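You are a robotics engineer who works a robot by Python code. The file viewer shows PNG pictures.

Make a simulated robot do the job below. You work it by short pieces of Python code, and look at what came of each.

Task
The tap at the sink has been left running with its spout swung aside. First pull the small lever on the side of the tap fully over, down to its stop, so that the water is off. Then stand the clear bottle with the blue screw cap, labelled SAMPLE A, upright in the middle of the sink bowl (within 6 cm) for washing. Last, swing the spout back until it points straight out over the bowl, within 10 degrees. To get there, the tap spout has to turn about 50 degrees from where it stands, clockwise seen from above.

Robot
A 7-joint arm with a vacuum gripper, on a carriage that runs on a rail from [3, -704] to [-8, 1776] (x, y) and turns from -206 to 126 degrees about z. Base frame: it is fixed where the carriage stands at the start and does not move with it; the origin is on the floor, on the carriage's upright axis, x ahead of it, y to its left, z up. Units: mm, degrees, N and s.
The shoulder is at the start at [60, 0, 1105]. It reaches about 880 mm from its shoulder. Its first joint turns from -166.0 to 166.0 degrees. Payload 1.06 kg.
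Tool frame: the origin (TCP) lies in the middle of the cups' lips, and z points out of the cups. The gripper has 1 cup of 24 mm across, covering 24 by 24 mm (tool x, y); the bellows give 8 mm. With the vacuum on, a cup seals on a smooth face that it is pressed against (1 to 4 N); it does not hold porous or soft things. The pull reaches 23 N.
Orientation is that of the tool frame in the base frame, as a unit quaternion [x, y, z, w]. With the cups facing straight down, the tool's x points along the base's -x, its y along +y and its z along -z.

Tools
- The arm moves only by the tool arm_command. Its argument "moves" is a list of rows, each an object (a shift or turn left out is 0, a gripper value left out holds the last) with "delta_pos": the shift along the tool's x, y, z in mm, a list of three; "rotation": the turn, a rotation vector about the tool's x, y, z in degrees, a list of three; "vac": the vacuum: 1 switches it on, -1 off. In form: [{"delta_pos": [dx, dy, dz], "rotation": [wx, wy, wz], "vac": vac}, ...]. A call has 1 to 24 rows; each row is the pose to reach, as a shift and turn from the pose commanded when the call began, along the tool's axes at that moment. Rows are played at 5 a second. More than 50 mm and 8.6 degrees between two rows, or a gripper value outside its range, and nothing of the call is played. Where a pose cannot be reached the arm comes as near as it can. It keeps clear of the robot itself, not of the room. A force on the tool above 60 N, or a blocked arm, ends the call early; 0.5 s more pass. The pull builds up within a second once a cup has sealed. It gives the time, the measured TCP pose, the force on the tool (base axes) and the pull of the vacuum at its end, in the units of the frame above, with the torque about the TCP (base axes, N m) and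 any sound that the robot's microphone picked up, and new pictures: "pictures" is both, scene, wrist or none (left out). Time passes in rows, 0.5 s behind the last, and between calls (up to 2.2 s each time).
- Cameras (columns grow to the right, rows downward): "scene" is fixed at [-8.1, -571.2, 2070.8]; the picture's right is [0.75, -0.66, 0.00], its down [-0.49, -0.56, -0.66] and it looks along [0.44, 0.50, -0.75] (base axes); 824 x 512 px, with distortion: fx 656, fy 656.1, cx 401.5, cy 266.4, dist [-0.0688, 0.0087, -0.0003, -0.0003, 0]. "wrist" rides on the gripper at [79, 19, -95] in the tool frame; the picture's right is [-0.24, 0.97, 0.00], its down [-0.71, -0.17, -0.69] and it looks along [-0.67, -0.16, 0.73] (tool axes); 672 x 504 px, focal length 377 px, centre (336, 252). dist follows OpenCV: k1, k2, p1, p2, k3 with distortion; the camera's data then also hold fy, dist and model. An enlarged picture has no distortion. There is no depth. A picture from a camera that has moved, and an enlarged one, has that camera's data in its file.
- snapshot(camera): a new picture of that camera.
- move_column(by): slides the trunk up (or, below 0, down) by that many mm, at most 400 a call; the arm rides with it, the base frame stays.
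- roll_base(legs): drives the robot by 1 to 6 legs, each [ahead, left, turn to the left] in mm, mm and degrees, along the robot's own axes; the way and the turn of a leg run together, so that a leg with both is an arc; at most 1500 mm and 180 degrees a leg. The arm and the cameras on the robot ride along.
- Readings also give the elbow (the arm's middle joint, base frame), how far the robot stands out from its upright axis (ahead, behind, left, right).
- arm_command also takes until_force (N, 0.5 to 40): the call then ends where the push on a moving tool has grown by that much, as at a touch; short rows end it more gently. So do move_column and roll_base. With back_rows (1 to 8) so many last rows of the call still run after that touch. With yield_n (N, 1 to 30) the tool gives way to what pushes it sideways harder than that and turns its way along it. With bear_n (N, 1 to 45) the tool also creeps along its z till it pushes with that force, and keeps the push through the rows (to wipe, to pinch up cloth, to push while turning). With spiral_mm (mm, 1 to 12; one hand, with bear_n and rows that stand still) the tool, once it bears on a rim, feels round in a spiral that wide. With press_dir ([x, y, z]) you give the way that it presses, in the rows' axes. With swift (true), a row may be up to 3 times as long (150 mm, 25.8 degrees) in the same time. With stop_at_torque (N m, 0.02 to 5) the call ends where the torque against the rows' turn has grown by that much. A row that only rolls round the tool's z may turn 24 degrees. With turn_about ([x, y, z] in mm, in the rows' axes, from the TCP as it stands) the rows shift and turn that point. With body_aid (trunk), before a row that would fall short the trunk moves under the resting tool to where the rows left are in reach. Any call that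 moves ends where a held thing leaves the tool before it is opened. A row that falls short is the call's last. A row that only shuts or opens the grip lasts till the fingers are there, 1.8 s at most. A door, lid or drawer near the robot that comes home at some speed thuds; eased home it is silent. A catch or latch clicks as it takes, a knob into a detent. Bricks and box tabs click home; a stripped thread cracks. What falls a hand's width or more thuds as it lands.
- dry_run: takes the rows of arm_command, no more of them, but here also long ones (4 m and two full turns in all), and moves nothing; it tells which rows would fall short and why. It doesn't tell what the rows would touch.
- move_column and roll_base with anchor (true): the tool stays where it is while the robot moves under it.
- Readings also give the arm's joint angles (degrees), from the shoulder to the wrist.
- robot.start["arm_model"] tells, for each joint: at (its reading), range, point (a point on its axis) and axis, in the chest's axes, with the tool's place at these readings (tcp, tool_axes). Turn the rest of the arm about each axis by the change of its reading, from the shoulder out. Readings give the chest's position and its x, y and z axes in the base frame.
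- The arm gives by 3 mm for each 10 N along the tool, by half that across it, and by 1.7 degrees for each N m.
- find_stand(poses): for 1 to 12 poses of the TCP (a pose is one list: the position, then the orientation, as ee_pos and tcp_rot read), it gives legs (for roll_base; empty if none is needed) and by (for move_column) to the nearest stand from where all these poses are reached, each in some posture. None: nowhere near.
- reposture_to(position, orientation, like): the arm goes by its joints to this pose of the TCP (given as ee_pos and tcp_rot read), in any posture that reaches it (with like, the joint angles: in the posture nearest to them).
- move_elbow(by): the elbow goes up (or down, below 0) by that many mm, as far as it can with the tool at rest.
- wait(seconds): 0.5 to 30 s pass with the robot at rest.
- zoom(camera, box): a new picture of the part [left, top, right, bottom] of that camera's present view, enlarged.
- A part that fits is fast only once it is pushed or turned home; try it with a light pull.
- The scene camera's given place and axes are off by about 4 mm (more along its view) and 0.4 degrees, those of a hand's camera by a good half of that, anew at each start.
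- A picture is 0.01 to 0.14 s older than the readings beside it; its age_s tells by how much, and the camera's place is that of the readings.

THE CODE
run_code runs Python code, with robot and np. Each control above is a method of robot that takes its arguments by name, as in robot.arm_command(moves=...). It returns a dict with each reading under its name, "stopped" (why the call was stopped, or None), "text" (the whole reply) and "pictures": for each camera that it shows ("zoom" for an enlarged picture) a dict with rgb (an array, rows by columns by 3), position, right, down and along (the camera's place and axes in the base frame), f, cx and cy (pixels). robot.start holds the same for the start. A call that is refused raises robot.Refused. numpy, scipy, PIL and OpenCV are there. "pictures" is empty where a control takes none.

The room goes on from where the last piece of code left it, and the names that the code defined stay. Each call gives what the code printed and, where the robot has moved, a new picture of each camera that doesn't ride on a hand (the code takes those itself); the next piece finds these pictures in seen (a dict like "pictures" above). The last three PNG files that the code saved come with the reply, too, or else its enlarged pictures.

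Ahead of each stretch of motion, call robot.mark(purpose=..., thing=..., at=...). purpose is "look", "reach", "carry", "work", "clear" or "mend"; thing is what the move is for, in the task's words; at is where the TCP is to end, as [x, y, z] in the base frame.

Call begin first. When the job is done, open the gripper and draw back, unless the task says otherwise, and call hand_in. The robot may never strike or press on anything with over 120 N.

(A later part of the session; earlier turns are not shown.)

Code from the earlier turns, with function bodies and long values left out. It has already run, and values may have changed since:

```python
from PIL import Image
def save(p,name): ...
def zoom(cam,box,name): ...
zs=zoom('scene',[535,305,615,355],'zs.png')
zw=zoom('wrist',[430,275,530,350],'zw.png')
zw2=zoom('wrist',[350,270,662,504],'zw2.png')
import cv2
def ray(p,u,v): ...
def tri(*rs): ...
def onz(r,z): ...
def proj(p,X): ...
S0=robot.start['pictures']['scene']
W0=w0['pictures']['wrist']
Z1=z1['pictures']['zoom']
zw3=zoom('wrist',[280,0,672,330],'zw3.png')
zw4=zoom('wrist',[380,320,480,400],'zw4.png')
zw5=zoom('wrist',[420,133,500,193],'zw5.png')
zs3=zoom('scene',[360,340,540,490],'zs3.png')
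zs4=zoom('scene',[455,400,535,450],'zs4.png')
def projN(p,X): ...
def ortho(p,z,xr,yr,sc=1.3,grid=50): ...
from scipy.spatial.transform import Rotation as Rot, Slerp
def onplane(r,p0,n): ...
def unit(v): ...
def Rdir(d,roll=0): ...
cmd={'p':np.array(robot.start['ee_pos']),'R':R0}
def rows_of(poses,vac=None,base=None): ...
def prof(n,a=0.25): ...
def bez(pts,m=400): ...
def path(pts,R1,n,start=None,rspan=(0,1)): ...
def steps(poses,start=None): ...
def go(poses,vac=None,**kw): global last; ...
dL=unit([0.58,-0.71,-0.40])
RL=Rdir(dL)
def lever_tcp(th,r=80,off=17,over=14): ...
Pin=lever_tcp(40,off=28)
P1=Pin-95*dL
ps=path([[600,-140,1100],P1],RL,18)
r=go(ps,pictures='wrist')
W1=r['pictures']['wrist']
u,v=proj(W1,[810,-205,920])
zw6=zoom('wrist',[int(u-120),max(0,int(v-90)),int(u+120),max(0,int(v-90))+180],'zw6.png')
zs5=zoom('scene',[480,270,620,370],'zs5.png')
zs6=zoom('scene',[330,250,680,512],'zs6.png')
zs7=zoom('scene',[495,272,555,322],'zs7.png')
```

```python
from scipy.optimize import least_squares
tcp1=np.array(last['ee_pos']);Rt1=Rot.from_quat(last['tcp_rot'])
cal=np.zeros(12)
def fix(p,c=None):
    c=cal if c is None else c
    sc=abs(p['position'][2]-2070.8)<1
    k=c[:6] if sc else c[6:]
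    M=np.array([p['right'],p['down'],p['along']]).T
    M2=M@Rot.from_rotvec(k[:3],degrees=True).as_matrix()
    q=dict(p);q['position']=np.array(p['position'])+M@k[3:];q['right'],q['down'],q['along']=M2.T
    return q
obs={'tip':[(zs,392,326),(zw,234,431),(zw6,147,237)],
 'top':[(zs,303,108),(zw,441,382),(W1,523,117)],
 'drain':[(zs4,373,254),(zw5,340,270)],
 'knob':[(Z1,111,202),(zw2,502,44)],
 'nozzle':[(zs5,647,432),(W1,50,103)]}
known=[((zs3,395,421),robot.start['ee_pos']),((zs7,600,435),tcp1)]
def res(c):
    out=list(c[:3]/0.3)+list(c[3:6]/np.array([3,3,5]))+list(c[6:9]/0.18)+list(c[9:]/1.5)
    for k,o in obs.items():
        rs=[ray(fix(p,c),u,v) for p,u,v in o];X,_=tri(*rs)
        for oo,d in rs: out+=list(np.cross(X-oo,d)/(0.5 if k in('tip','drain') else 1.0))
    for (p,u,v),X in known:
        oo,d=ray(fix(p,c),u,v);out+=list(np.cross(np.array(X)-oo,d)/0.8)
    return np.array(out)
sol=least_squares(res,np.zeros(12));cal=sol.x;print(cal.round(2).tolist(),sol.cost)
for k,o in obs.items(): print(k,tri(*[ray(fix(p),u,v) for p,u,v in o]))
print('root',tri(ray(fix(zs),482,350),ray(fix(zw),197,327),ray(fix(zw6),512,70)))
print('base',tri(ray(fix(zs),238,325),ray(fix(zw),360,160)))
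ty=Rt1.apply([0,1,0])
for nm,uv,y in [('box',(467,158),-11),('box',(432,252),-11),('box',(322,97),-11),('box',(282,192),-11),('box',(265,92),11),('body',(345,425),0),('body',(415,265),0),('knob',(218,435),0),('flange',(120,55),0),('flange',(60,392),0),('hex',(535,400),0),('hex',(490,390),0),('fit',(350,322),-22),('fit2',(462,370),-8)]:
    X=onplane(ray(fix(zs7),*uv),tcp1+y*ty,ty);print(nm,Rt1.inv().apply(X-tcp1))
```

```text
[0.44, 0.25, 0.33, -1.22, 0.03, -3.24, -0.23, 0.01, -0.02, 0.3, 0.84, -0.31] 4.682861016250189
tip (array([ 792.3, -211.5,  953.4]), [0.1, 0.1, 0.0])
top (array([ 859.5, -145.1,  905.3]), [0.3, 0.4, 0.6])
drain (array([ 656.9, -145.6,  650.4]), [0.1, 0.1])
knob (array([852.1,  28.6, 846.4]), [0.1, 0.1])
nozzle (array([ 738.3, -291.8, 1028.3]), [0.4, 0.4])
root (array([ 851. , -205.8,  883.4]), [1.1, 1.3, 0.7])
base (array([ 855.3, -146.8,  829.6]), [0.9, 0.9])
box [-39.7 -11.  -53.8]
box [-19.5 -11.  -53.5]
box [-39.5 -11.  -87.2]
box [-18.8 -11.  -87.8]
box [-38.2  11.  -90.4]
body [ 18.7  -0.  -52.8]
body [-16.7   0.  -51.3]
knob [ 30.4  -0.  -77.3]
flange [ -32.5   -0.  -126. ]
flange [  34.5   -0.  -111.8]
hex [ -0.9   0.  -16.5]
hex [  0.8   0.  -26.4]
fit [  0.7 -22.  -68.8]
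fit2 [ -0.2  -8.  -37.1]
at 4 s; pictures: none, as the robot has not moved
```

```python
def cyl(r,z0,z1,c=(0,0)):
    return [[c[0]+r*np.cos(a),c[1]+r*np.sin(a),z] for a in np.linspace(0,2*np.pi,24,endpoint=False) for z in np.linspace(z0,z1,max(2,int(abs(z1-z0)/4)))]
def box(x,y,z): return [[a,b,c] for a in np.linspace(*x,6) for b in np.linspace(*y,6) for c in np.linspace(*z,8)]
parts={'cup':cyl(12,0,-16),'stem':cyl(9,-16,-50),'body':cyl(20,-50,-100),'box':box((-41,-18),(-12,12),(-91,-52)),'knob':box((18,32),(-7,7),(-84,-70)),'hose':box((-4,4),(-36,-8),(-74,-33)),'flange':cyl(37,-100,-130),'wrist':cyl(55,-130,-240),'cam':box((62,105),(0,40),(-125,-85))}
parts={k:np.array(v) for k,v in parts.items()}
AX=np.array([858.5,-145.5]);RS=189.
def spout_pts(phi):
    e=np.array([-np.cos(np.radians(phi)),-np.sin(np.radians(phi))]);P=[]
    for z in np.arange(905,1080,3):P.append([*AX,z,12.5])
    for a in np.linspace(0,np.pi,90):P.append([*(AX+e*RS/2*(1-np.cos(a))),1082+RS/2*np.sin(a),12.5])
    for z in np.arange(1035,1082,3):P.append([*(AX+e*RS),z,13.5])
    for z in np.arange(825,893,3):P.append([*AX,z,24])
    for y in np.arange(-205,-150,3):P.append([AX[0],y,875,18])
    return np.array(P)
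from scipy.spatial.distance import cdist
def clear(p,R,O):
    return {k:round(float((cdist(R.apply(v)+p,O[:,:3])-O[:,3]).min())) for k,v in parts.items()}
piv=np.array([858,-205.5,875.])
def lev(th): th=np.radians(th);return unit([-np.sin(th),-0.06,np.cos(th)])
def lever_pts(th): return np.array([[*(piv+s*lev(th)),5.5] for s in np.arange(15,101,2)])
def lever_tcp(th,d,r=82,off=17,over=11):
    l=lev(th);n=unit(np.cross(l,d));return piv+r*l+off*n+over*d
O=spout_pts(50.6)
for d,roll in [(dL,0),(unit([.5,-.77,-.4]),0),(unit([.55,-.78,-.3]),0)]:
    R=Rdir(d,roll);print(d*100,roll)
    for th,off in [(40,26),(40,17),(60,17),(90,17),(105,17)]:
        p=lever_tcp(th,d,off=off);print(th,p,clear(p,R,O),'\n      lever',clear(p,R,lever_pts(th)),'minz',{k:round((R.apply(v)+p)[:,2].min()) for k,v in parts.items() if k in('cam','wrist','cup')})
```

```text
[ 58. -71. -40.] 0
40 [ 830.8 -211.9  949.8] {'cup': 42, 'stem': 42, 'body': 32, 'box': 13, 'knob': 69, 'hose': 53, 'flange': 47, 'wrist': 62, 'cam': 92} 
      lever {'cup': 9, 'stem': 12, 'body': 24, 'box': 49, 'knob': 43, 'hose': 20, 'flange': 73, 'wrist': 106, 'cam': 68} minz {'cup': 939, 'wrist': 952, 'cam': 895}
40 [ 824.2 -214.1  944.1] {'cup': 48, 'stem': 49, 'body': 39, 'box': 20, 'knob': 76, 'hose': 59, 'flange': 53, 'wrist': 66, 'cam': 97} 
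      lever {'cup': 0, 'stem': 3, 'body': 23, 'box': 41, 'knob': 43, 'hose': 13, 'flange': 74, 'wrist': 108, 'cam': 72} minz {'cup': 933, 'wrist': 946, 'cam': 889}
60 [ 802.  -219.5  926.2] {'cup': 50, 'stem': 63, 'body': 62, 'box': 42, 'knob': 97, 'hose': 80, 'flange': 73, 'wrist': 84, 'cam': 117} 
      lever {'cup': 0, 'stem': 3, 'body': 22, 'box': 44, 'knob': 42, 'hose': 16, 'flange': 74, 'wrist': 108, 'cam': 69} minz {'cup': 915, 'wrist': 928, 'cam': 871}
90 [ 783.  -226.3  885.6] {'cup': 51, 'stem': 62, 'body': 72, 'box': 57, 'knob': 108, 'hose': 81, 'flange': 87, 'wrist': 100, 'cam': 137} 
      lever {'cup': 0, 'stem': 3, 'body': 24, 'box': 42, 'knob': 44, 'hose': 22, 'flange': 76, 'wrist': 109, 'cam': 72} minz {'cup': 875, 'wrist': 887, 'cam': 830}
105 [ 782.3 -228.2  862.8] {'cup': 51, 'stem': 61, 'body': 72, 'box': 53, 'knob': 109, 'hose': 77, 'flange': 82, 'wrist': 95, 'cam': 138} 
      lever {'cup': 0, 'stem': 4, 'body': 27, 'box': 41, 'knob': 47, 'hose': 25, 'flange': 78, 'wrist': 111, 'cam': 75} minz {'cup': 852, 'wrist': 865, 'cam': 808}
[ 49.9 -76.9 -39.9] 0
40 [ 830.4 -214.9  950. ] {'cup': 44, 'stem': 40, 'body': 29, 'box': 8, 'knob': 65, 'hose': 50, 'flange': 38, 'wrist': 52, 'cam': 91} 
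      lever {'cup': 9, 'stem': 12, 'body': 25, 'box': 50, 'knob': 44, 'hose': 22, 'flange': 74, 'wrist': 107, 'cam': 67} minz {'cup': 939, 'wrist': 952, 'cam': 901}
40 [ 823.6 -216.3  944.2] {'cup': 49, 'stem': 46, 'body': 36, 'box': 14, 'knob': 72, 'hose': 56, 'flange': 44, 'wrist': 57, 'cam': 96} 
      lever {'cup': 0, 'stem': 3, 'body': 24, 'box': 43, 'knob': 44, 'hose': 14, 'flange': 75, 'wrist': 109, 'cam': 72} minz {'cup': 933, 'wrist': 946, 'cam': 895}
60 [ 801.2 -220.9  926.1] {'cup': 50, 'stem': 62, 'body': 58, 'box': 37, 'knob': 94, 'hose': 78, 'flange': 65, 'wrist': 74, 'cam': 116} 
      lever {'cup': 0, 'stem': 3, 'body': 24, 'box': 45, 'knob': 44, 'hose': 17, 'flange': 75, 'wrist': 108, 'cam': 70} minz {'cup': 915, 'wrist': 928, 'cam': 877}
90 [ 782.1 -226.5  885.8] {'cup': 51, 'stem': 61, 'body': 68, 'box': 50, 'knob': 104, 'hose': 79, 'flange': 79, 'wrist': 89, 'cam': 135} 
      lever {'cup': 0, 'stem': 3, 'body': 26, 'box': 42, 'knob': 46, 'hose': 23, 'flange': 77, 'wrist': 110, 'cam': 73} minz {'cup': 875, 'wrist': 887, 'cam': 837}
105 [ 781.3 -228.1  863.3] {'cup': 52, 'stem': 60, 'body': 68, 'box': 47, 'knob': 105, 'hose': 75, 'flange': 74, 'wrist': 85, 'cam': 136} 
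      lever {'cup': 0, 'stem': 4, 'body': 28, 'box': 40, 'knob': 48, 'hose': 26, 'flange': 79, 'wrist': 112, 'cam': 76} minz {'cup': 852, 'wrist': 865, 'cam': 814}
[ 55. -78. -30.] 0
40 [ 830.3 -212.   950.8] {'cup': 42, 'stem': 40, 'body': 30, 'box': 10, 'knob': 67, 'hose': 50, 'flange': 47, 'wrist': 65, 'cam': 87} 
      lever {'cup': 9, 'stem': 12, 'body': 26, 'box': 50, 'knob': 45, 'hose': 21, 'flange': 75, 'wrist': 107, 'cam': 69} minz {'cup': 939, 'wrist': 938, 'cam': 887}
40 [ 823.8 -214.4  945.1] {'cup': 47, 'stem': 47, 'body': 37, 'box': 17, 'knob': 74, 'hose': 57, 'flange': 52, 'wrist': 69, 'cam': 93} 
      lever {'cup': 0, 'stem': 3, 'body': 25, 'box': 43, 'knob': 45, 'hose': 14, 'flange': 76, 'wrist': 109, 'cam': 74} minz {'cup': 934, 'wrist': 932, 'cam': 882}
60 [ 801.6 -218.7  927.4] {'cup': 50, 'stem': 62, 'body': 59, 'box': 39, 'knob': 93, 'hose': 78, 'flange': 72, 'wrist': 85, 'cam': 114} 
      lever {'cup': 0, 'stem': 3, 'body': 24, 'box': 45, 'knob': 44, 'hose': 16, 'flange': 75, 'wrist': 109, 'cam': 70} minz {'cup': 916, 'wrist': 914, 'cam': 864}
90 [ 782.5 -224.9  887.6] {'cup': 51, 'stem': 61, 'body': 69, 'box': 52, 'knob': 105, 'hose': 81, 'flange': 82, 'wrist': 97, 'cam': 134} 
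      lever {'cup': 0, 'stem': 3, 'body': 25, 'box': 43, 'knob': 45, 'hose': 22, 'flange': 76, 'wrist': 110, 'cam': 72} minz {'cup': 876, 'wrist': 874, 'cam': 824}
105 [ 781.6 -227.   865.1] {'cup': 51, 'stem': 61, 'body': 69, 'box': 49, 'knob': 106, 'hose': 77, 'flange': 79, 'wrist': 92, 'cam': 135} 
      lever {'cup': 0, 'stem': 4, 'body': 27, 'box': 41, 'knob': 47, 'hose': 25, 'flange': 78, 'wrist': 111, 'cam': 75} minz {'cup': 854, 'wrist': 852, 'cam': 802}
at 4 s; pictures: none, as the robot has not moved
```

```python
Pin=lever_tcp(40,dL,r=85,off=24,over=10)
ps=path([Pin-40*dL,Pin],RL,8)
print(Pin,steps(ps))
print([min(clear(p,R,O).values()) for p,R in ps],[min(clear(p,R,lever_pts(40)).values()) for p,R in ps])
robot.mark(purpose='reach',thing='small lever on the side of the tap',at=[float(x) for x in Pin])
r=go(ps,pictures='wrist');W2=r['pictures']['wrist'];save(W2,'w2.png')
zs8=zoom('scene',[510,280,630,380],'zs8.png')
print(tri(ray(fix(zs),392,326),ray(fix(zw),234,431))[0],proj(fix(W2),[792.3,-211.5,953.4]))
```

```text
[ 826.9 -211.9  951.2] (np.float64(16.409325444100368), np.float64(0.0))
[70, 62, 53, 46, 37, 25, 18, 16] [73, 59, 44, 28, 15, 7, 7, 7]
time_s: 5.9
ee_pos: [826.8, -212.3, 952.0]
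tcp_rot: [-0.001, 0.837, -0.424, 0.345]
contact_force: [-0.6, -0.6, 0.6]
wrist_torque: [0.01, -0.01, 0.02]
pull: 0.2
joint angles: [9.4, 75.0, 8.6, 42.2, -92.3, 43.1, 53.4]
elbow: [389.6, -47.4, 1155.1]
joints allow a turn about the tool's z of: [120.0, -220.0]
trunk travel left (down, up): [-512.0, 78.0]
robot x, y, heading: [-5.9, 2.0, 0.2]
stands out: [838.0, 223.0, 1986.0, 915.0]
chest position: [-0.1, 0.0, 1105.9]
chest axes: [[1.0, 0.0, 0.0], [0.0, 1.0, 0.0], [0.0, 0.0, 1.0]]
zs8.png {'position': array([  -8.1, -571.2, 2070.8]), 'right': array([ 0.8, -0.7,  0. ]), 'down': array([-0.5, -0.6, -0.7]), 'along': array([ 0.4,  0.5, -0.8]), 'f': 3313.1, 'cx': -446.0, 'cy': -69.0, 'age_s': 0.044} (511, 824, 3)
[ 792.6 -211.4  953.1] [259.9 215.4]
at 6 s; pictures: scene, w2.png, zs8.png
```

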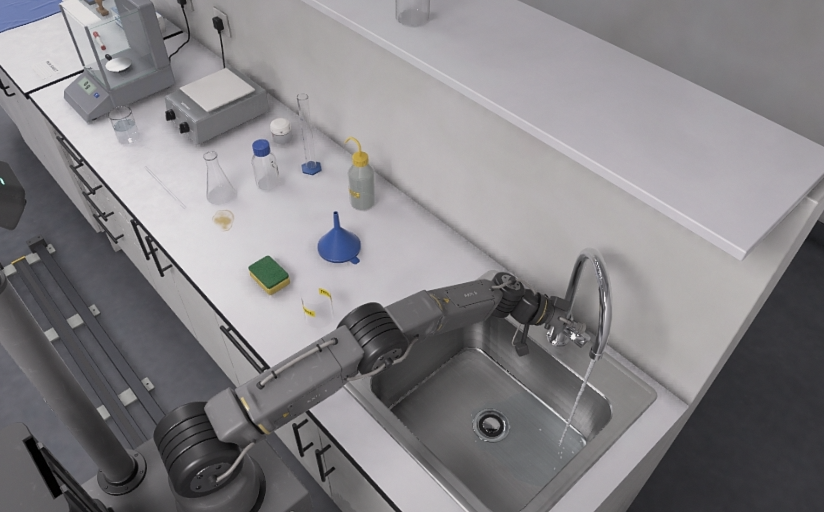

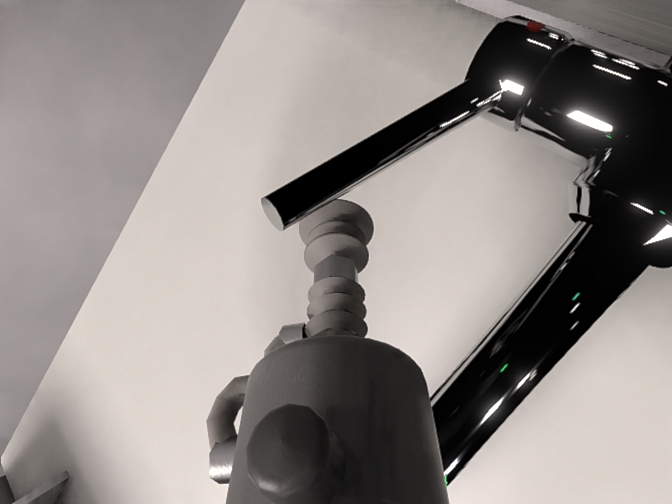

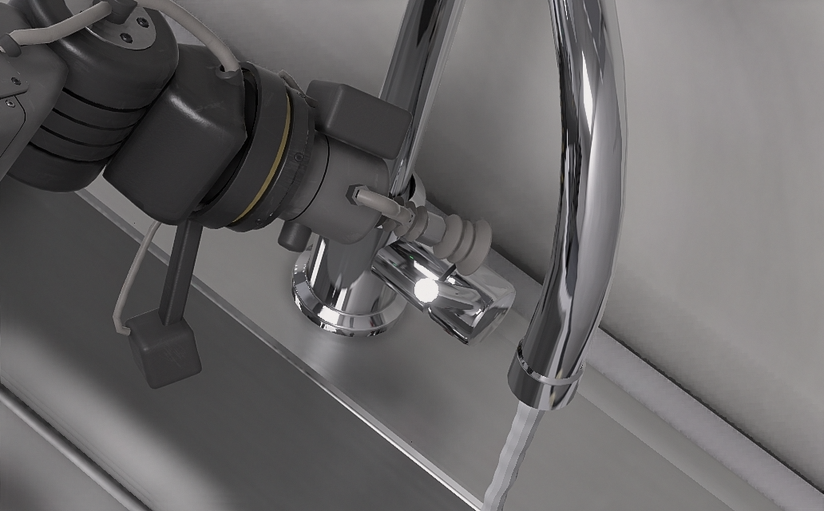

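```python
obs['tip'].append((W2,273,214))
known.append(((zs8,476,247),np.array(last['ee_pos'])))
known.append(((W2,336.3,226),np.array(last['ee_pos'])))
zw7=zoom('wrist',[256,180,416,300],'zw7.png')
known.pop()
sol=least_squares(res,np.zeros(12));print(sol.x.round(2).tolist(),sol.cost)
for k,o in obs.items(): print(k,tri(*[ray(fix(p,sol.x),u,v) for p,u,v in o]))
print('raw wrist',tri(ray(zw,234,431),ray(zw6,147,237),ray(W2,273,214)))
print(proj(zw7,last['ee_pos']),proj(fix(zw7,sol.x),last['ee_pos']),proj(fix(zs8,sol.x),last['ee_pos']))
Rt=Rot.from_quat(last['tcp_rot'])
im=zw7['rgb'].copy()
for a in np.linspace(0,6.28,36):
    X=np.array(last['ee_pos'])+Rt.apply([12*np.cos(a),12*np.sin(a),0])
    cv2.circle(im,tuple(int(x) for x in proj(zw7,X)),2,(255,0,0),-1);cv2.circle(im,tuple(int(x) for x in proj(fix(zw7,sol.x),X)),2,(0,255,0),-1)
Image.fromarray(im).save('zw7.png')
```

```text
zw7.png {'position': array([ 718.2, -153.7,  930.1]), 'right': array([ 0.5,  0.7, -0.6]), 'down': array([0.1, 0.6, 0.8]), 'along': array([ 0.9, -0.4,  0.2]), 'f': 1582.7, 'cx': 336.0, 'cy': 302.4, 'age_s': 0.026} (504, 672, 3)
[0.48, 0.27, 0.45, -1.19, 0.34, -4.32, -0.18, 0.04, 0.13, -0.42, 0.69, -0.74] 14.640008016713042
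tip (array([ 793.6, -211.8,  952.4]), [0.2, 0.1, 1.5, 1.4])
top (array([ 860.2, -145.5,  904.9]), [0.4, 0.4, 0.6])
drain (array([ 658.6, -144.6,  647.3]), [0.2, 0.2])
knob (array([853.1,  28.5, 846.3]), [0.2, 0.2])
nozzle (array([ 738.1, -292.6, 1028.2]), [0.8, 0.8])
raw wrist (array([ 791.8, -211.1,  950.9]), [1.2, 1.9, 1.8])
[301. 223.] [305.  209.9] [477.3 248. ]
at 6 s; pictures: zw7.png
```

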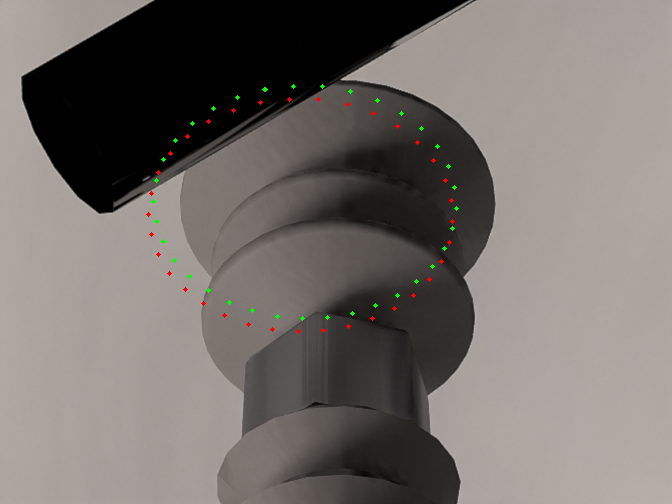

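```python
arc=lambda th:(lever_tcp(th,dL,r=83,off=17,over=11),RL)
robot.mark(purpose='work',thing='small lever on the side of the tap',at=[float(x) for x in arc(90)[0]])
ps=[arc(t) for t in np.linspace(37,76,24)];print(steps(ps))
r=go(ps,until_force=10,pictures='wrist');W3=r['pictures']['wrist'];save(W3,'w3.png')
zs9=zoom('scene',[510,290,630,400],'zs9.png')
```

```text
(np.float64(4.716966990579563), np.float64(0.0))
time_s: 7.9
ee_pos: [819.7, -214.7, 943.3]
tcp_rot: [-0.001, 0.837, -0.423, 0.346]
contact_force: [2.7, -0.6, 1.2]
wrist_torque: [0.05, 0.0, 0.01]
pull: 0.0
joint angles: [9.3, 73.9, 6.9, 45.8, -93.9, 42.2, 57.5]
elbow: [383.0, -50.2, 1161.3]
joints allow a turn about the tool's z of: [110.0, -230.0]
trunk travel left (down, up): [-512.0, 78.0]
robot x, y, heading: [-5.9, 2.0, 0.2]
stands out: [832.0, 223.0, 1986.0, 915.0]
chest position: [-0.1, 0.0, 1105.8]
chest axes: [[1.0, -0.0002, 0.0], [0.0002, 1.0, -0.0001], [0.0, 0.0001, 1.0]]
stopped in row 8: the force on the tool changed by as much as was asked; the commanded pose now lies on the row's line, as far along as the tool got
zs9.png {'position': array([  -8.1, -571.2, 2070.8]), 'right': array([ 0.8, -0.7,  0. ]), 'down': array([-0.5, -0.6, -0.7]), 'along': array([ 0.4,  0.5, -0.8]), 'f': 3004.2, 'cx': -366.4, 'cy': -108.2, 'age_s': 0.019} (511, 824, 3)
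at 8 s; pictures: scene, w3.png, zs9.png
```

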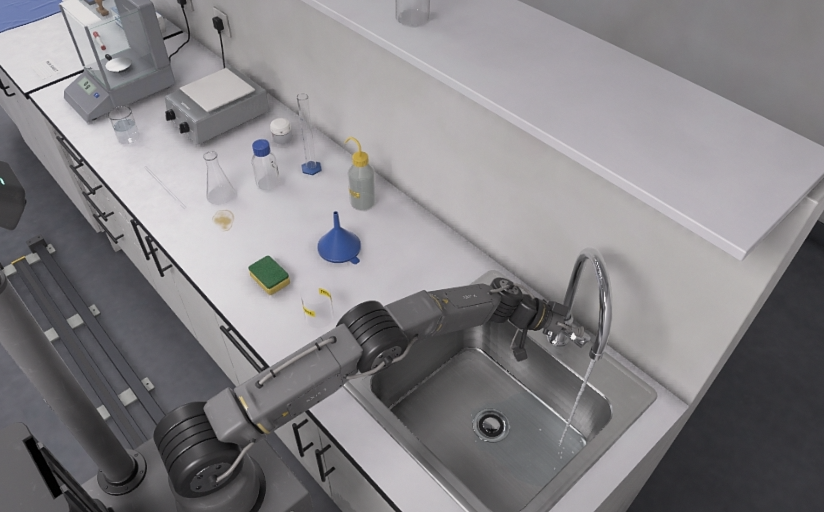

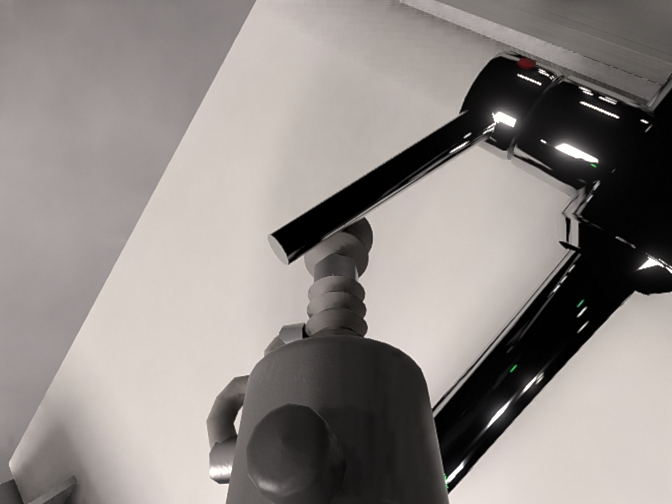

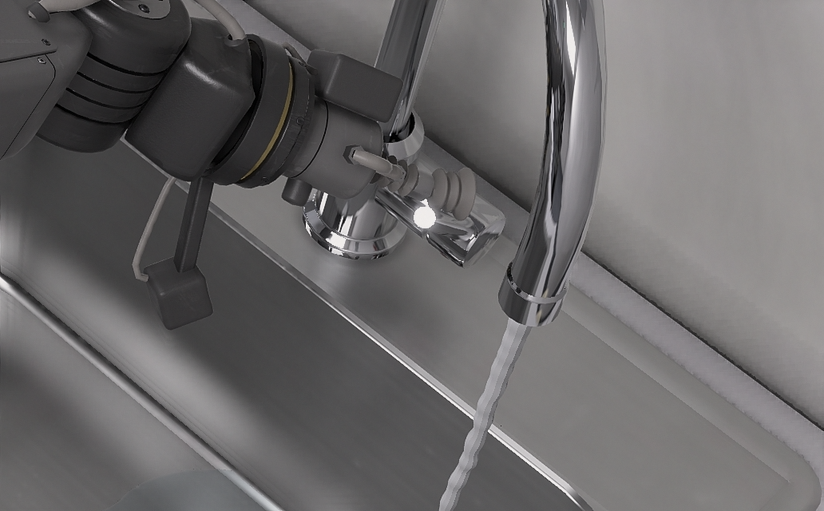

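```python
def lever_angle(X): v=X-piv;return np.degrees(np.arctan2(-v[0],v[2])),np.linalg.norm(v)
X,e=tri(ray(fix(zs9),424,216),ray(fix(W3),278,248));print(X,e,lever_angle(X))
X,e=tri(ray(fix(zs8),426,290),ray(fix(W2),273,214));print(X,e,lever_angle(X))
o,d=ray(zs,392,326);print(proj(zs9,o+1400*d),proj(zs8,o+1400*d))
zs10=zoom('scene',[535,305,615,355],'zs10.png')
zw8=zoom('wrist',[430,30,670,210],'zw8.png')
print([p for p,R in ps[:9]])
```

```text
[ 793.7 -210.6  951.8] [0.3, 0.3] (np.float64(39.91464693748127), np.float64(100.31688902493022))
[ 794.3 -210.2  951.2] [0.5, 0.5] (np.float64(39.912184572973366), np.float64(99.46438945466642))
[424.5 217.2] [426.2 289.9]
zs10.png {'position': array([  -8.1, -571.2, 2070.8]), 'right': array([ 0.8, -0.7,  0. ]), 'down': array([-0.5, -0.6, -0.7]), 'along': array([ 0.4,  0.5, -0.8]), 'f': 6620.5, 'cx': -1351.0, 'cy': -391.1, 'age_s': 0.019} (511, 824, 3)
zw8.png {'position': array([ 710.9, -157.2,  921.8]), 'right': array([ 0.5,  0.7, -0.6]), 'down': array([0.1, 0.6, 0.8]), 'along': array([ 0.9, -0.4,  0.2]), 'f': 1055.2, 'cx': -263.2, 'cy': 621.6, 'age_s': 0.034} (504, 672, 3)
[array([ 827.4, -213.4,  946.8]), array([ 825.2, -213.8,  945.7]), array([ 823.1, -214.3,  944.6]), array([ 821. , -214.7,  943.4]), array([ 819. , -215.1,  942.1]), array([ 817. , -215.6,  940.8]), array([ 815. , -216. ,  939.4]), array([ 813. , -216.5,  937.9]), array([ 811.1, -216.9,  936.4])]
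at 8 s; pictures: zs10.png, zw8.png
```

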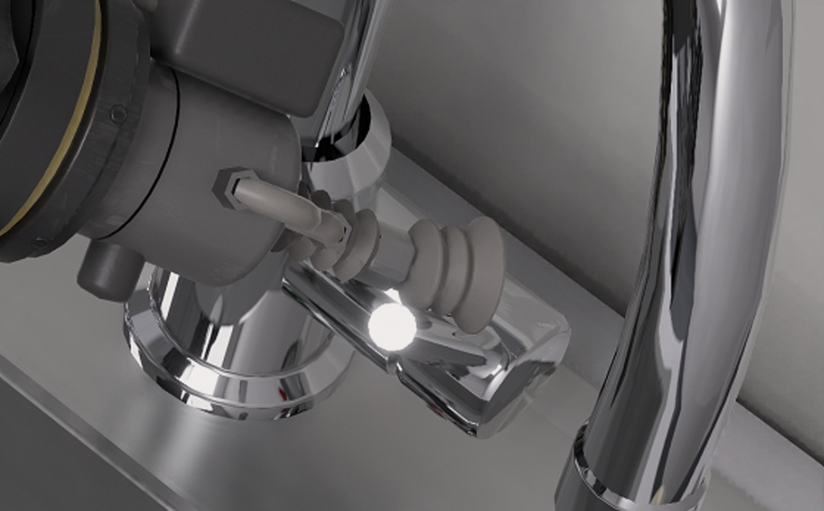

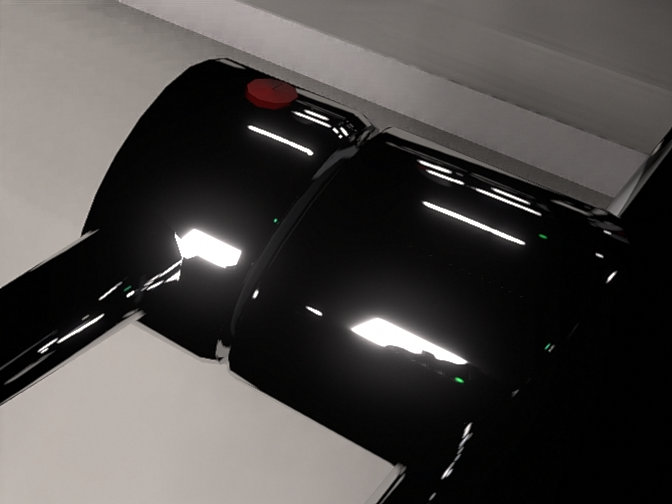

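```python
def blob(p,c,rad=30):
    g=p['rgb'].astype(float).mean(2);yy,xx=np.mgrid[:g.shape[0],:g.shape[1]]
    m=((xx-c[0])**2+(yy-c[1])**2<rad**2)&(g>215)
    m=cv2.morphologyEx(m.astype('u1'),cv2.MORPH_OPEN,cv2.getStructuringElement(cv2.MORPH_ELLIPSE,(25,25)))>0
    return xx[m].mean(),yy[m].mean(),m.sum()
print(blob(zs,(392,326)),blob(zs10,(392,326)))
X,e=tri(ray(fix(zw8),271,92),ray(fix(zw),186,260),ray(fix(zs),436,408));print('red dot',X,e,lever_angle(X))
for z in (820,825,830):
    print(z,'wall',onz(ray(fix(S0),688,403),z),onz(ray(fix(W0),660,295),z),onz(ray(fix(W3),560,40),z))
Image.fromarray(np.hstack([ortho(fix(zs6),825,(380,980),(-500,180),1.0),ortho(fix(zw3),825,(380,980),(-500,180),1.0)])).save('o1.png')
a=zs['rgb'][220:460,330:600];b=zs10['rgb'][220:460,330:600]
Image.fromarray(np.hstack([a,b,np.clip(np.abs(a.astype(int)-b)*4,0,255).astype('u1')])).resize((1620,480)).save('cmp.png')
```

```text
(np.float64(391.98727588201274), np.float64(326.2353961827646), np.int64(1729)) (np.float64(391.96057971014494), np.float64(326.26144927536234), np.int64(1725))
red dot [ 847.5 -202.8  862. ] [0.0, 0.3, 0.3] (np.float64(140.96137148381274), np.float64(16.93539875299835))
820 wall [ 936.5 -451.2  820. ] [939.7 199.6 820. ] [ 909.5 -217.   820. ]
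825 wall [ 932.7 -451.7  825. ] [932.3 194.5 825. ] [ 899.8 -214.1  825. ]
830 wall [ 929.  -452.2  830. ] [924.9 189.5 830. ] [ 890.1 -211.1  830. ]
at 8 s; pictures: o1.png, cmp.png
```

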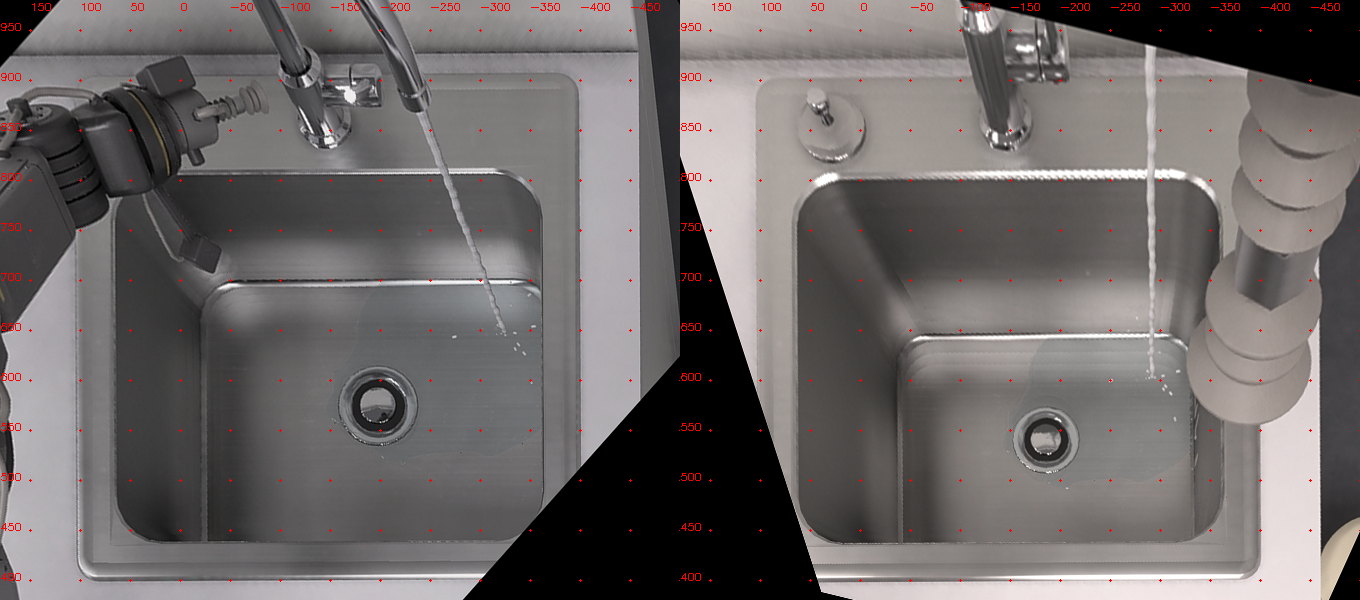

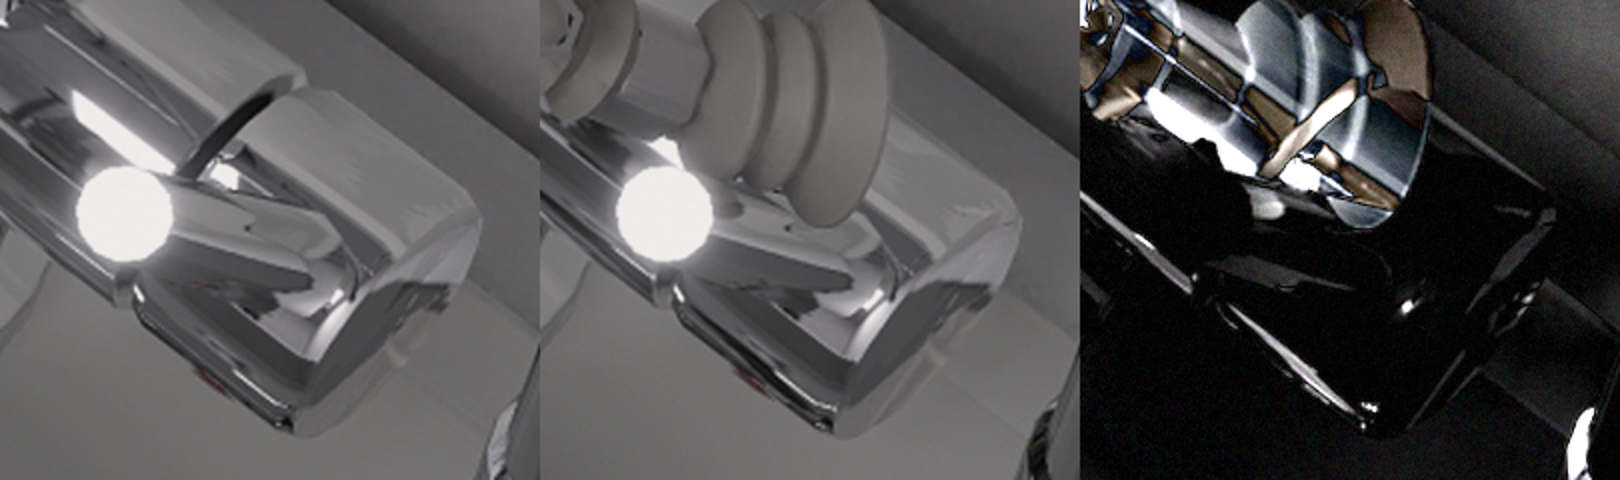

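```python
ps=[arc(t) for t in np.linspace(44,60,20)];print(steps(ps))
r=go(ps,until_force=18,pictures='wrist');W4=r['pictures']['wrist'];save(W4,'w4.png')
zs11=zoom('scene',[535,305,615,355],'zs11.png')
```

```text
(np.float64(1.7413636115531825), np.float64(0.1901816981438647))
time_s: 10.0
ee_pos: [819.0, -214.4, 943.3]
tcp_rot: [0.0, 0.835, -0.422, 0.353]
contact_force: [3.0, 0.5, 1.5]
wrist_torque: [-0.01, -0.03, -0.04]
pull: 0.1
joint angles: [9.2, 73.4, 6.1, 46.9, -94.8, 41.5, 59.6]
elbow: [382.5, -48.0, 1162.2]
joints allow a turn about the tool's z of: [110.0, -230.0]
trunk travel left (down, up): [-512.0, 78.0]
robot x, y, heading: [-5.9, 2.0, 0.2]
stands out: [832.0, 223.0, 1986.0, 915.0]
chest position: [-0.1, 0.0, 1105.8]
chest axes: [[1.0, -0.0005, 0.0], [0.0005, 1.0, 0.0], [0.0, 0.0, 1.0]]
stopped in row 8: the force on the tool changed by as much as was asked; the commanded pose now lies on the row's line, as far along as the tool got
zs11.png {'position': array([  -8.1, -571.2, 2070.8]), 'right': array([ 0.8, -0.7,  0. ]), 'down': array([-0.5, -0.6, -0.7]), 'along': array([ 0.4,  0.5, -0.8]), 'f': 6620.5, 'cx': -1351.0, 'cy': -391.1, 'age_s': 0.027} (511, 824, 3)
at 10 s; pictures: scene, w4.png, zs11.png
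```

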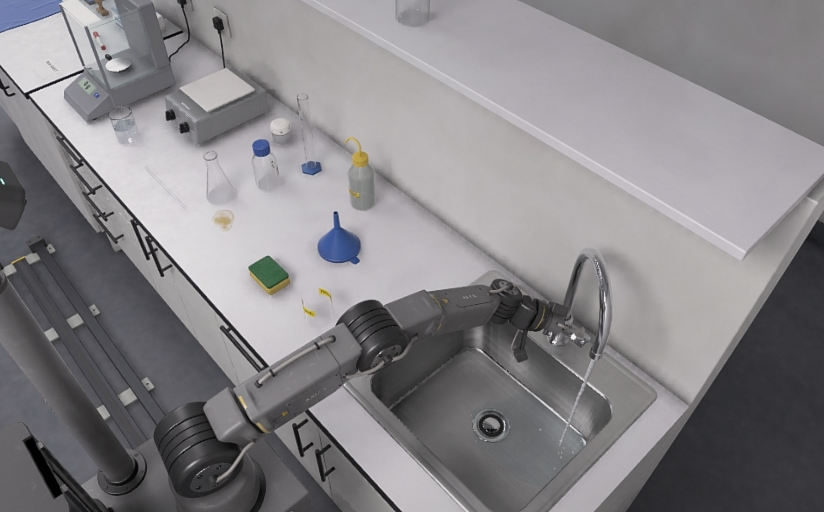

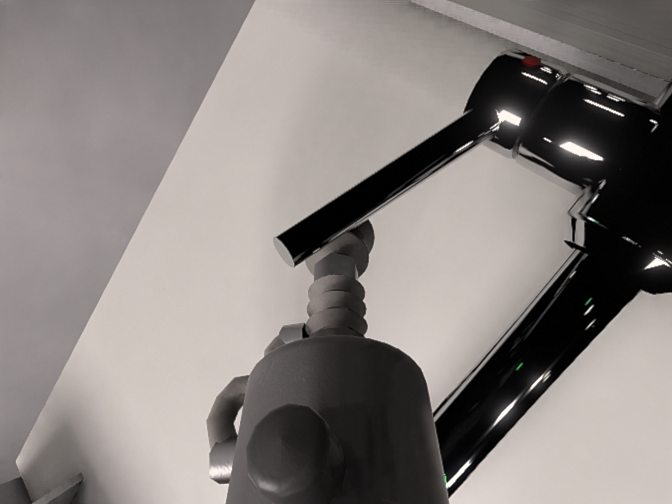

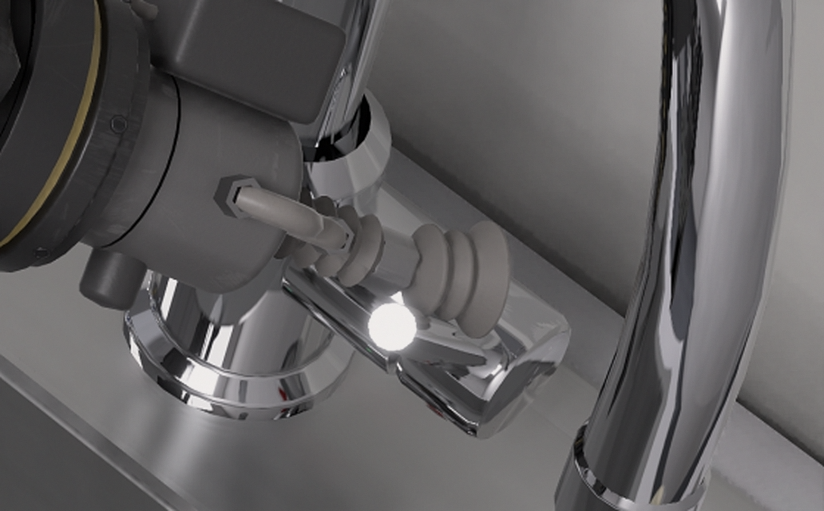

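```python
print(blob(zs11,(392,326)))
piv=np.array([858.5,-205.3,875.])
d2=unit([0.95,-0.28,-0.13]);R2=Rdir(d2,0)
print('turn',np.degrees((RL.inv()*R2).magnitude()))
best=min(range(-60,61,2),key=lambda a:(RL.inv()*Rdir(d2,a)).magnitude());R2=Rdir(d2,best);print(best,np.degrees((RL.inv()*R2).magnitude()),R2.as_matrix().round(2).tolist())
def rod_surf(th):
    l=lev(th);a=unit(np.cross(l,[0,1,0]));b=np.cross(l,a)
    return np.array([piv+s*l+5*(np.cos(t)*a+np.sin(t)*b) for s in np.arange(60,101.1,1) for t in np.linspace(0,6.283,24)])
def push_tcp(th):
    r=np.interp(th,[-10,15,40],[88,93,97]);t=np.array([-np.cos(np.radians(th)),0,-np.sin(np.radians(th))])
    c=piv+r*lev(th)+5*t;S=rod_surf(th)-c;ax=S@d2;lat=np.linalg.norm(S-np.outer(ax,d2),axis=1)
    return c+ax[lat<12].min()*d2
stream=np.array([[738,-292,z,6] for z in range(650,1030,5)])
for th in (40,30,20,10,0,-10,-20,-35):
    p=push_tcp(th);print(th,p,clear(p,R2,O),min(clear(p,R2,stream).values()),{k:(round((R2.apply(v)+p)[:,2].min()),round((R2.apply(v)+p)[:,0].max())) for k,v in parts.items() if k in('cam','wrist')})
p0=cmd['p'];n0=unit(np.cross(lev(40),dL));Pe=push_tcp(40)-7*d2
ps=path([p0+14*n0-14*dL,[800,-172,965],[765,-185,952],Pe-10*d2,Pe],R2,10)
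print(steps(ps))
for p,R in ps: print(p,min(clear(p,R,O).values()),min(clear(p,R,lever_pts(40)).values()))
print(robot.dry_run(moves=rows_of(ps+[(push_tcp(t),R2) for t in (40,20,0,-10,-20,-30,-38)]))['text'])
```

```text
(np.float64(391.97106481481484), np.float64(326.25752314814815), np.int64(1728))
turn 43.989940693248094
-24 36.64028344166791 [[-0.28, 0.13, 0.95], [-0.59, 0.75, -0.28], [-0.75, -0.64, -0.13]]
40 [ 789.4 -210.2  946.4] {'cup': 72, 'stem': 84, 'body': 93, 'box': 94, 'knob': 111, 'hose': 76, 'flange': 95, 'wrist': 103, 'cam': 136} 57 {'wrist': (909, 683), 'cam': (852, 697)}
30 [ 803.2 -210.   955.4] {'cup': 62, 'stem': 73, 'body': 88, 'box': 81, 'knob': 103, 'hose': 72, 'flange': 85, 'wrist': 91, 'cam': 125} 56 {'wrist': (918, 697), 'cam': (862, 711)}
20 [ 818.6 -210.   961.7] {'cup': 52, 'stem': 61, 'body': 75, 'box': 66, 'knob': 99, 'hose': 71, 'flange': 78, 'wrist': 81, 'cam': 117} 47 {'wrist': (924, 712), 'cam': (868, 726)}
10 [ 835.  -210.   964.9] {'cup': 44, 'stem': 50, 'body': 60, 'box': 50, 'knob': 94, 'hose': 68, 'flange': 74, 'wrist': 71, 'cam': 102} 39 {'wrist': (927, 728), 'cam': (871, 742)}
0 [ 852.1 -210.3  965. ] {'cup': 40, 'stem': 43, 'body': 45, 'box': 33, 'knob': 80, 'hose': 58, 'flange': 74, 'wrist': 65, 'cam': 85} 37 {'wrist': (928, 745), 'cam': (871, 759)}
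-10 [ 868.1 -210.3  962.5] {'cup': 36, 'stem': 38, 'body': 33, 'box': 19, 'knob': 67, 'hose': 51, 'flange': 62, 'wrist': 63, 'cam': 69} 41 {'wrist': (925, 761), 'cam': (869, 775)}
-20 [ 881.2 -209.8  959.6] {'cup': 37, 'stem': 34, 'body': 24, 'box': 9, 'knob': 57, 'hose': 46, 'flange': 49, 'wrist': 65, 'cam': 56} 45 {'wrist': (922, 774), 'cam': (866, 788)}
-35 [ 899.  -208.9  950.6] {'cup': 43, 'stem': 29, 'body': 17, 'box': 1, 'knob': 45, 'hose': 40, 'flange': 31, 'wrist': 56, 'cam': 36} 51 {'wrist': (913, 792), 'cam': (857, 806)}
(np.float64(10.323538369502643), np.float64(4.677135832657052))
[ 819.1 -213.   944.7] 26 -4
[ 818.2 -207.7  949. ] 29 -1
[ 813.8 -199.8  953.6] 39 2
[ 806.5 -193.   956.3] 46 5
[ 797.1 -188.9  957. ] 52 9
[ 786.9 -188.5  955.7] 61 14
[ 778.4 -193.3  952.6] 71 17
[ 776.8 -202.4  949.1] 77 15
[ 781.  -207.5  947.6] 76 10
[ 782.8 -208.3  947.3] 76 8
would fall short: row 17 (row 17: the arm is stretched; short by 4.0 mm and 0.0 degrees; the last pose is in reach with the trunk moved by -50.0 mm; with body_aid the robot looks for a place from which the rows are in reach)
at 10 s; pictures: scene
```

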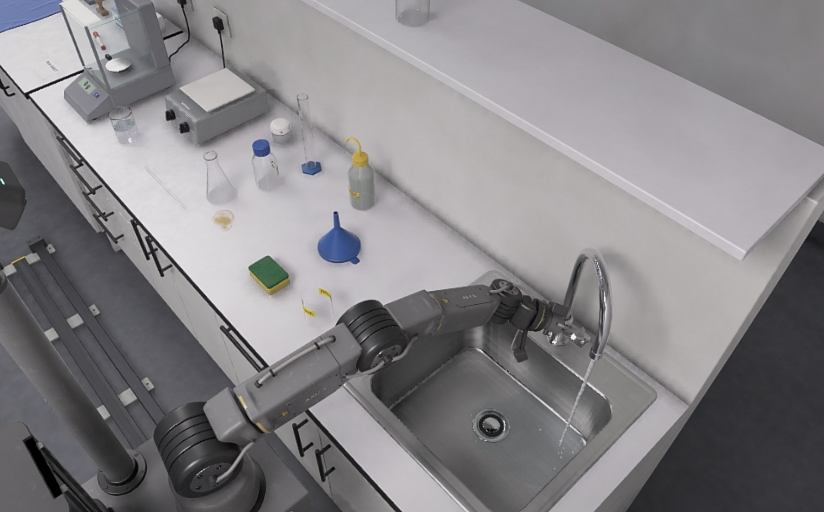

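```python
am=robot.start['arm_model'];Q0=np.array(am['at']);PT=np.array(am['point']);AXS=np.array([unit(a) for a in am['axis']]);RG=np.array(am['range'])
def fk(q,chest=(0,0,1105)):
    R=np.eye(3);t=np.zeros(3);pts=[];axs=[]
    for i in range(7):
        pts.append(R@PT[i]+t);axs.append(R@AXS[i])
        Ri=Rot.from_rotvec(AXS[i]*np.radians(q[i]-Q0[i])).as_matrix();t=t+R@(PT[i]-Ri@PT[i]);R=R@Ri
    return R@np.array(am['tcp'])+t+chest,Rot.from_matrix(R@np.array(am['tool_axes']).T),np.array(pts)+chest,np.array(axs)
def ik(q,p,R,chest=(0,0,1105)):
    q=np.array(q,float)
    for it in range(200):
        pp,RR,pts,axs=fk(q,chest);e=np.r_[(p-pp)/300,(R*RR.inv()).as_rotvec()]
        if np.linalg.norm(e)<1e-4:break
        J=np.vstack([np.cross(axs,pp-pts).T/300,axs.T]);dq=J.T@np.linalg.solve(J@J.T+1e-4*np.eye(6),e);dq*=min(1,0.05/np.abs(dq).max());q+=np.degrees(dq)
    return q
print(fk(last['joint angles'])[0],last['ee_pos'])
for dd,roll in [([.95,-.28,-.13],-20),([.92,-.3,-.25],-10),([.88,-.35,-.32],-8),([.82,-.47,-.33],-5)]:
    d2=unit(dd);R2=Rdir(d2,roll);print(dd,roll,np.degrees((RL.inv()*R2).magnitude()))
    Pe=push_tcp(40)-7*d2
    ps=path([p0+22*n0-8*dL,[800,-172,965],[765,-185,952],Pe-10*d2,Pe],R2,10);q=last['joint angles']
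    for p,R in ps:q=ik(q,p,R)
    for th in (40,20,0,-20,-35):
        p=push_tcp(th);q=ik(q,p,R2);c=clear(p,R2,O);print(' ',th,p,q,min(c,key=c.get),min(c.values()))
```

```text
[ 819.2 -215.3  944. ] [819.0, -214.4, 943.3]
[0.95, -0.28, -0.13] -20 36.932807794675966
  40 [ 789.4 -210.2  946.4] [  21.8   64.3    9.1   76.8 -180.5   43.2  135.7] cup 72
  20 [ 818.6 -210.   961.7] [  20.4   66.4    9.    68.7 -178.8   37.4  134.5] cup 52
  0 [ 852.1 -210.3  965. ] [  18.5   71.8    8.5   56.3 -176.9   30.7  132.9] box 34
  -20 [ 881.2 -209.8  959.6] [  16.5   79.7    7.7   40.8 -174.2   23.3  130.9] box 10
  -35 [ 899.  -208.9  950.6] [  14.5   89.8    6.3   21.8 -169.1   14.6  127. ] box 3
[0.92, -0.3, -0.25] -10 34.1515656540748
  40 [ 789.2 -210.   946.8] [  25.6   62.6   15.8   77.  -174.    34.7  133.4] cup 72
  20 [ 818.  -209.7  962.3] [  23.2   64.6   14.8   68.8 -170.6   29.1  131.1] cup 52
  0 [ 850.9 -209.8  965.5] [  20.    69.9   12.7   56.4 -166.2   22.7  128.2] box 33
  -20 [ 882.6 -210.2  959.6] [  15.9   78.5    7.8   39.  -157.7   14.5  123.7] box 12
  -35 [ 900.8 -209.3  950.9] [ 11.6  92.6 -11.3  12.4 -81.5   3.9  66.2] box 5
[0.88, -0.35, -0.32] -8 29.36196591803085
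  40 [ 789.  -209.8  947.2] [  23.1   61.2   14.    76.2 -162.2   30.6  124.9] cup 71
  20 [ 817.7 -209.3  962.8] [  20.1   63.4   11.6   67.7 -156.6   25.1  121.1] cup 51
  0 [ 850.3 -209.4  966. ] [  16.1   68.8    6.9   55.1 -147.9   18.5  115.9] box 27
  -20 [ 883.4 -210.4  959.4] [   9.6   79.1   -8.5   35.5 -121.     8.3  102.8] box 8
  -35 [ 901.8 -209.4  950.9] [ 13.2  90.9  10.5  13.4 -75.9  11.5  38.4] box 0
[0.82, -0.47, -0.33] -5 21.552233705197875
  40 [ 789.  -209.1  947.4] [  15.1   61.1    5.6   74.3 -143.9   31.8  114.5] cup 70
  20 [ 817.8 -208.6  962.9] [  12.8   63.8    3.2   65.3 -135.5   26.7  107.3] box 48
  0 [ 850.2 -208.8  966.2] [  10.5   70.     0.    51.9 -121.4   21.5   95. ] box 18
  -20 [ 883.4 -210.3  959.5] [ 11.4  82.2   5.1  28.6 -96.   19.8  63. ] box -2
  -35 [ 902.1 -209.   950.9] [ 11.6  92.2  15.4  10.7 -84.7  21.3  40.1] box -10
at 10 s; pictures: none, as the robot has not moved
```

```python
dA=unit([.86,-.46,-.22]);dB=unit([.91,-.32,-.26])
def push_pose(th,extra=0):
    global d2
    k=float(np.clip((40-th)/45,0,1));d2=unit(dA*(1-k)+dB*k)
    r=np.interp(th,[-10,15,40],[88,91,94]);t=np.array([-np.cos(np.radians(th)),0,-np.sin(np.radians(th))])
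    c=piv+r*lev(th)+5*t+[0,1,0];S=rod_surf(th)-c;ax=S@d2;lat=np.linalg.norm(S-np.outer(ax,d2),axis=1)
    return c+(ax[lat<12].min()+extra)*d2,Rdir(d2,-6)
Pe,Re=push_pose(40,-6)
ps=path([p0+24*n0-4*dL,[802,-170,966],[765,-180,950],Pe-10*dA,Pe],Re,10,rspan=(0.1,1));q=last['joint angles'];print(steps(ps))
for p,R in ps:
    q=ik(q,p,R);print(p,q,min(clear(p,R,O).values()),min(clear(p,R,lever_pts(40)).values()))
for th in (40,30,20,10,0,-10,-20):
    p,R=push_pose(th,5);q=ik(q,p,R);c=clear(p,R,O);print(' ',th,p,q,min(c,key=c.get),min(c.values()),min(clear(p,R,stream).values()))
robot.mark(purpose='reach',thing='small lever on the side of the tap',at=[float(x) for x in Pe])
r=go(ps,pictures='wrist');W5=r['pictures']['wrist'];save(W5,'w5.png')
zs12=zoom('scene',[510,290,630,380],'zs12.png')
```

```text
(np.float64(10.95669791662752), np.float64(3.616054129529455))
[ 820.2 -213.6  944.7] [  9.1  73.5   6.2  46.6 -94.6  41.6  59.3] 24 -3
[ 822.3 -208.9  949.9] [  8.8  73.1   6.5  46.5 -94.4  41.8  58.9] 21 3
[ 819.  -200.2  955.1] [  8.   69.6   4.3  53.2 -99.7  38.9  67.9] 28 6
[ 811.2 -192.9  957.4] [   7.2   66.2    2.    60.3 -107.3   36.6   79.2] 40 8
[ 801.5 -187.9  957.5] [   6.9   63.5    0.7   66.9 -116.9   35.7   91.2] 47 10
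[ 790.8 -185.9  955.9] [   7.7   61.4    0.8   72.7 -127.7   36.4  102.7] 55 15
[ 781.  -188.8  952.4] [   9.7   60.2    1.9   77.2 -138.3   38.2  112.7] 66 18
[ 778.7 -197.9  948.3] [  12.4   60.6    3.3   78.5 -147.6   39.5  120.3] 72 14
[ 782.9 -203.6  946.6] [  14.1   61.7    4.2   77.5 -152.8   39.8  124.1] 72 8
[ 784.5 -204.7  946.2] [  14.5   62.1    4.4   77.  -154.2   39.9  125. ] 71 7
  40 [ 794.  -209.7  943.8] [  14.5   63.9    4.2   73.6 -153.7   38.3  124.3] cup 67 63
  30 [ 807.6 -209.7  952.8] [  15.3   64.3    5.2   70.4 -155.1   34.6  125.3] cup 58 66
  20 [ 822.6 -209.8  959.2] [  16.    65.6    6.2   66.  -156.4   30.7  126.2] cup 49 71
  10 [ 838.8 -210.1  962.8] [  16.6   67.8    7.2   60.5 -157.5   26.5  126.9] box 40 71
  0 [ 855.5 -210.4  963.5] [  17.    70.9    8.2   53.8 -158.5   21.8  127.5] box 27 69
  -10 [ 872.6 -210.9  961.3] [  16.    75.2    7.2   44.9 -155.9   17.   126.1] box 17 65
  -20 [ 887.5 -210.9  958.2] [  13.4   80.6    1.8   34.4 -146.5   11.9  121.6] box 11 66
time_s: 12.3
ee_pos: [785.1, -205.2, 945.3]
tcp_rot: [-0.038, 0.783, -0.327, 0.528]
contact_force: [0.5, -0.2, -0.2]
wrist_torque: [-0.02, -0.03, -0.01]
pull: 0.1
joint angles: [12.3, 62.0, 1.4, 76.6, -151.7, 38.7, 125.6]
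elbow: [365.4, -67.3, 1225.5]
joints allow a turn about the tool's z of: [90.0, -360.0]
trunk travel left (down, up): [-512.0, 78.0]
robot x, y, heading: [-5.9, 2.0, 0.2]
stands out: [793.0, 223.0, 1986.0, 915.0]
chest position: [0.0, 0.1, 1105.9]
chest axes: [[1.0, 0.0, -0.0001], [0.0, 1.0, -0.0001], [0.0001, 0.0001, 1.0]]
zs12.png {'position': array([  -8.1, -571.2, 2070.8]), 'right': array([ 0.8, -0.7,  0. ]), 'down': array([-0.5, -0.6, -0.7]), 'along': array([ 0.4,  0.5, -0.8]), 'f': 3675.3, 'cx': -539.8, 'cy': -132.4, 'age_s': 0.038} (511, 824, 3)
at 12 s; pictures: scene, w5.png, zs12.png
```

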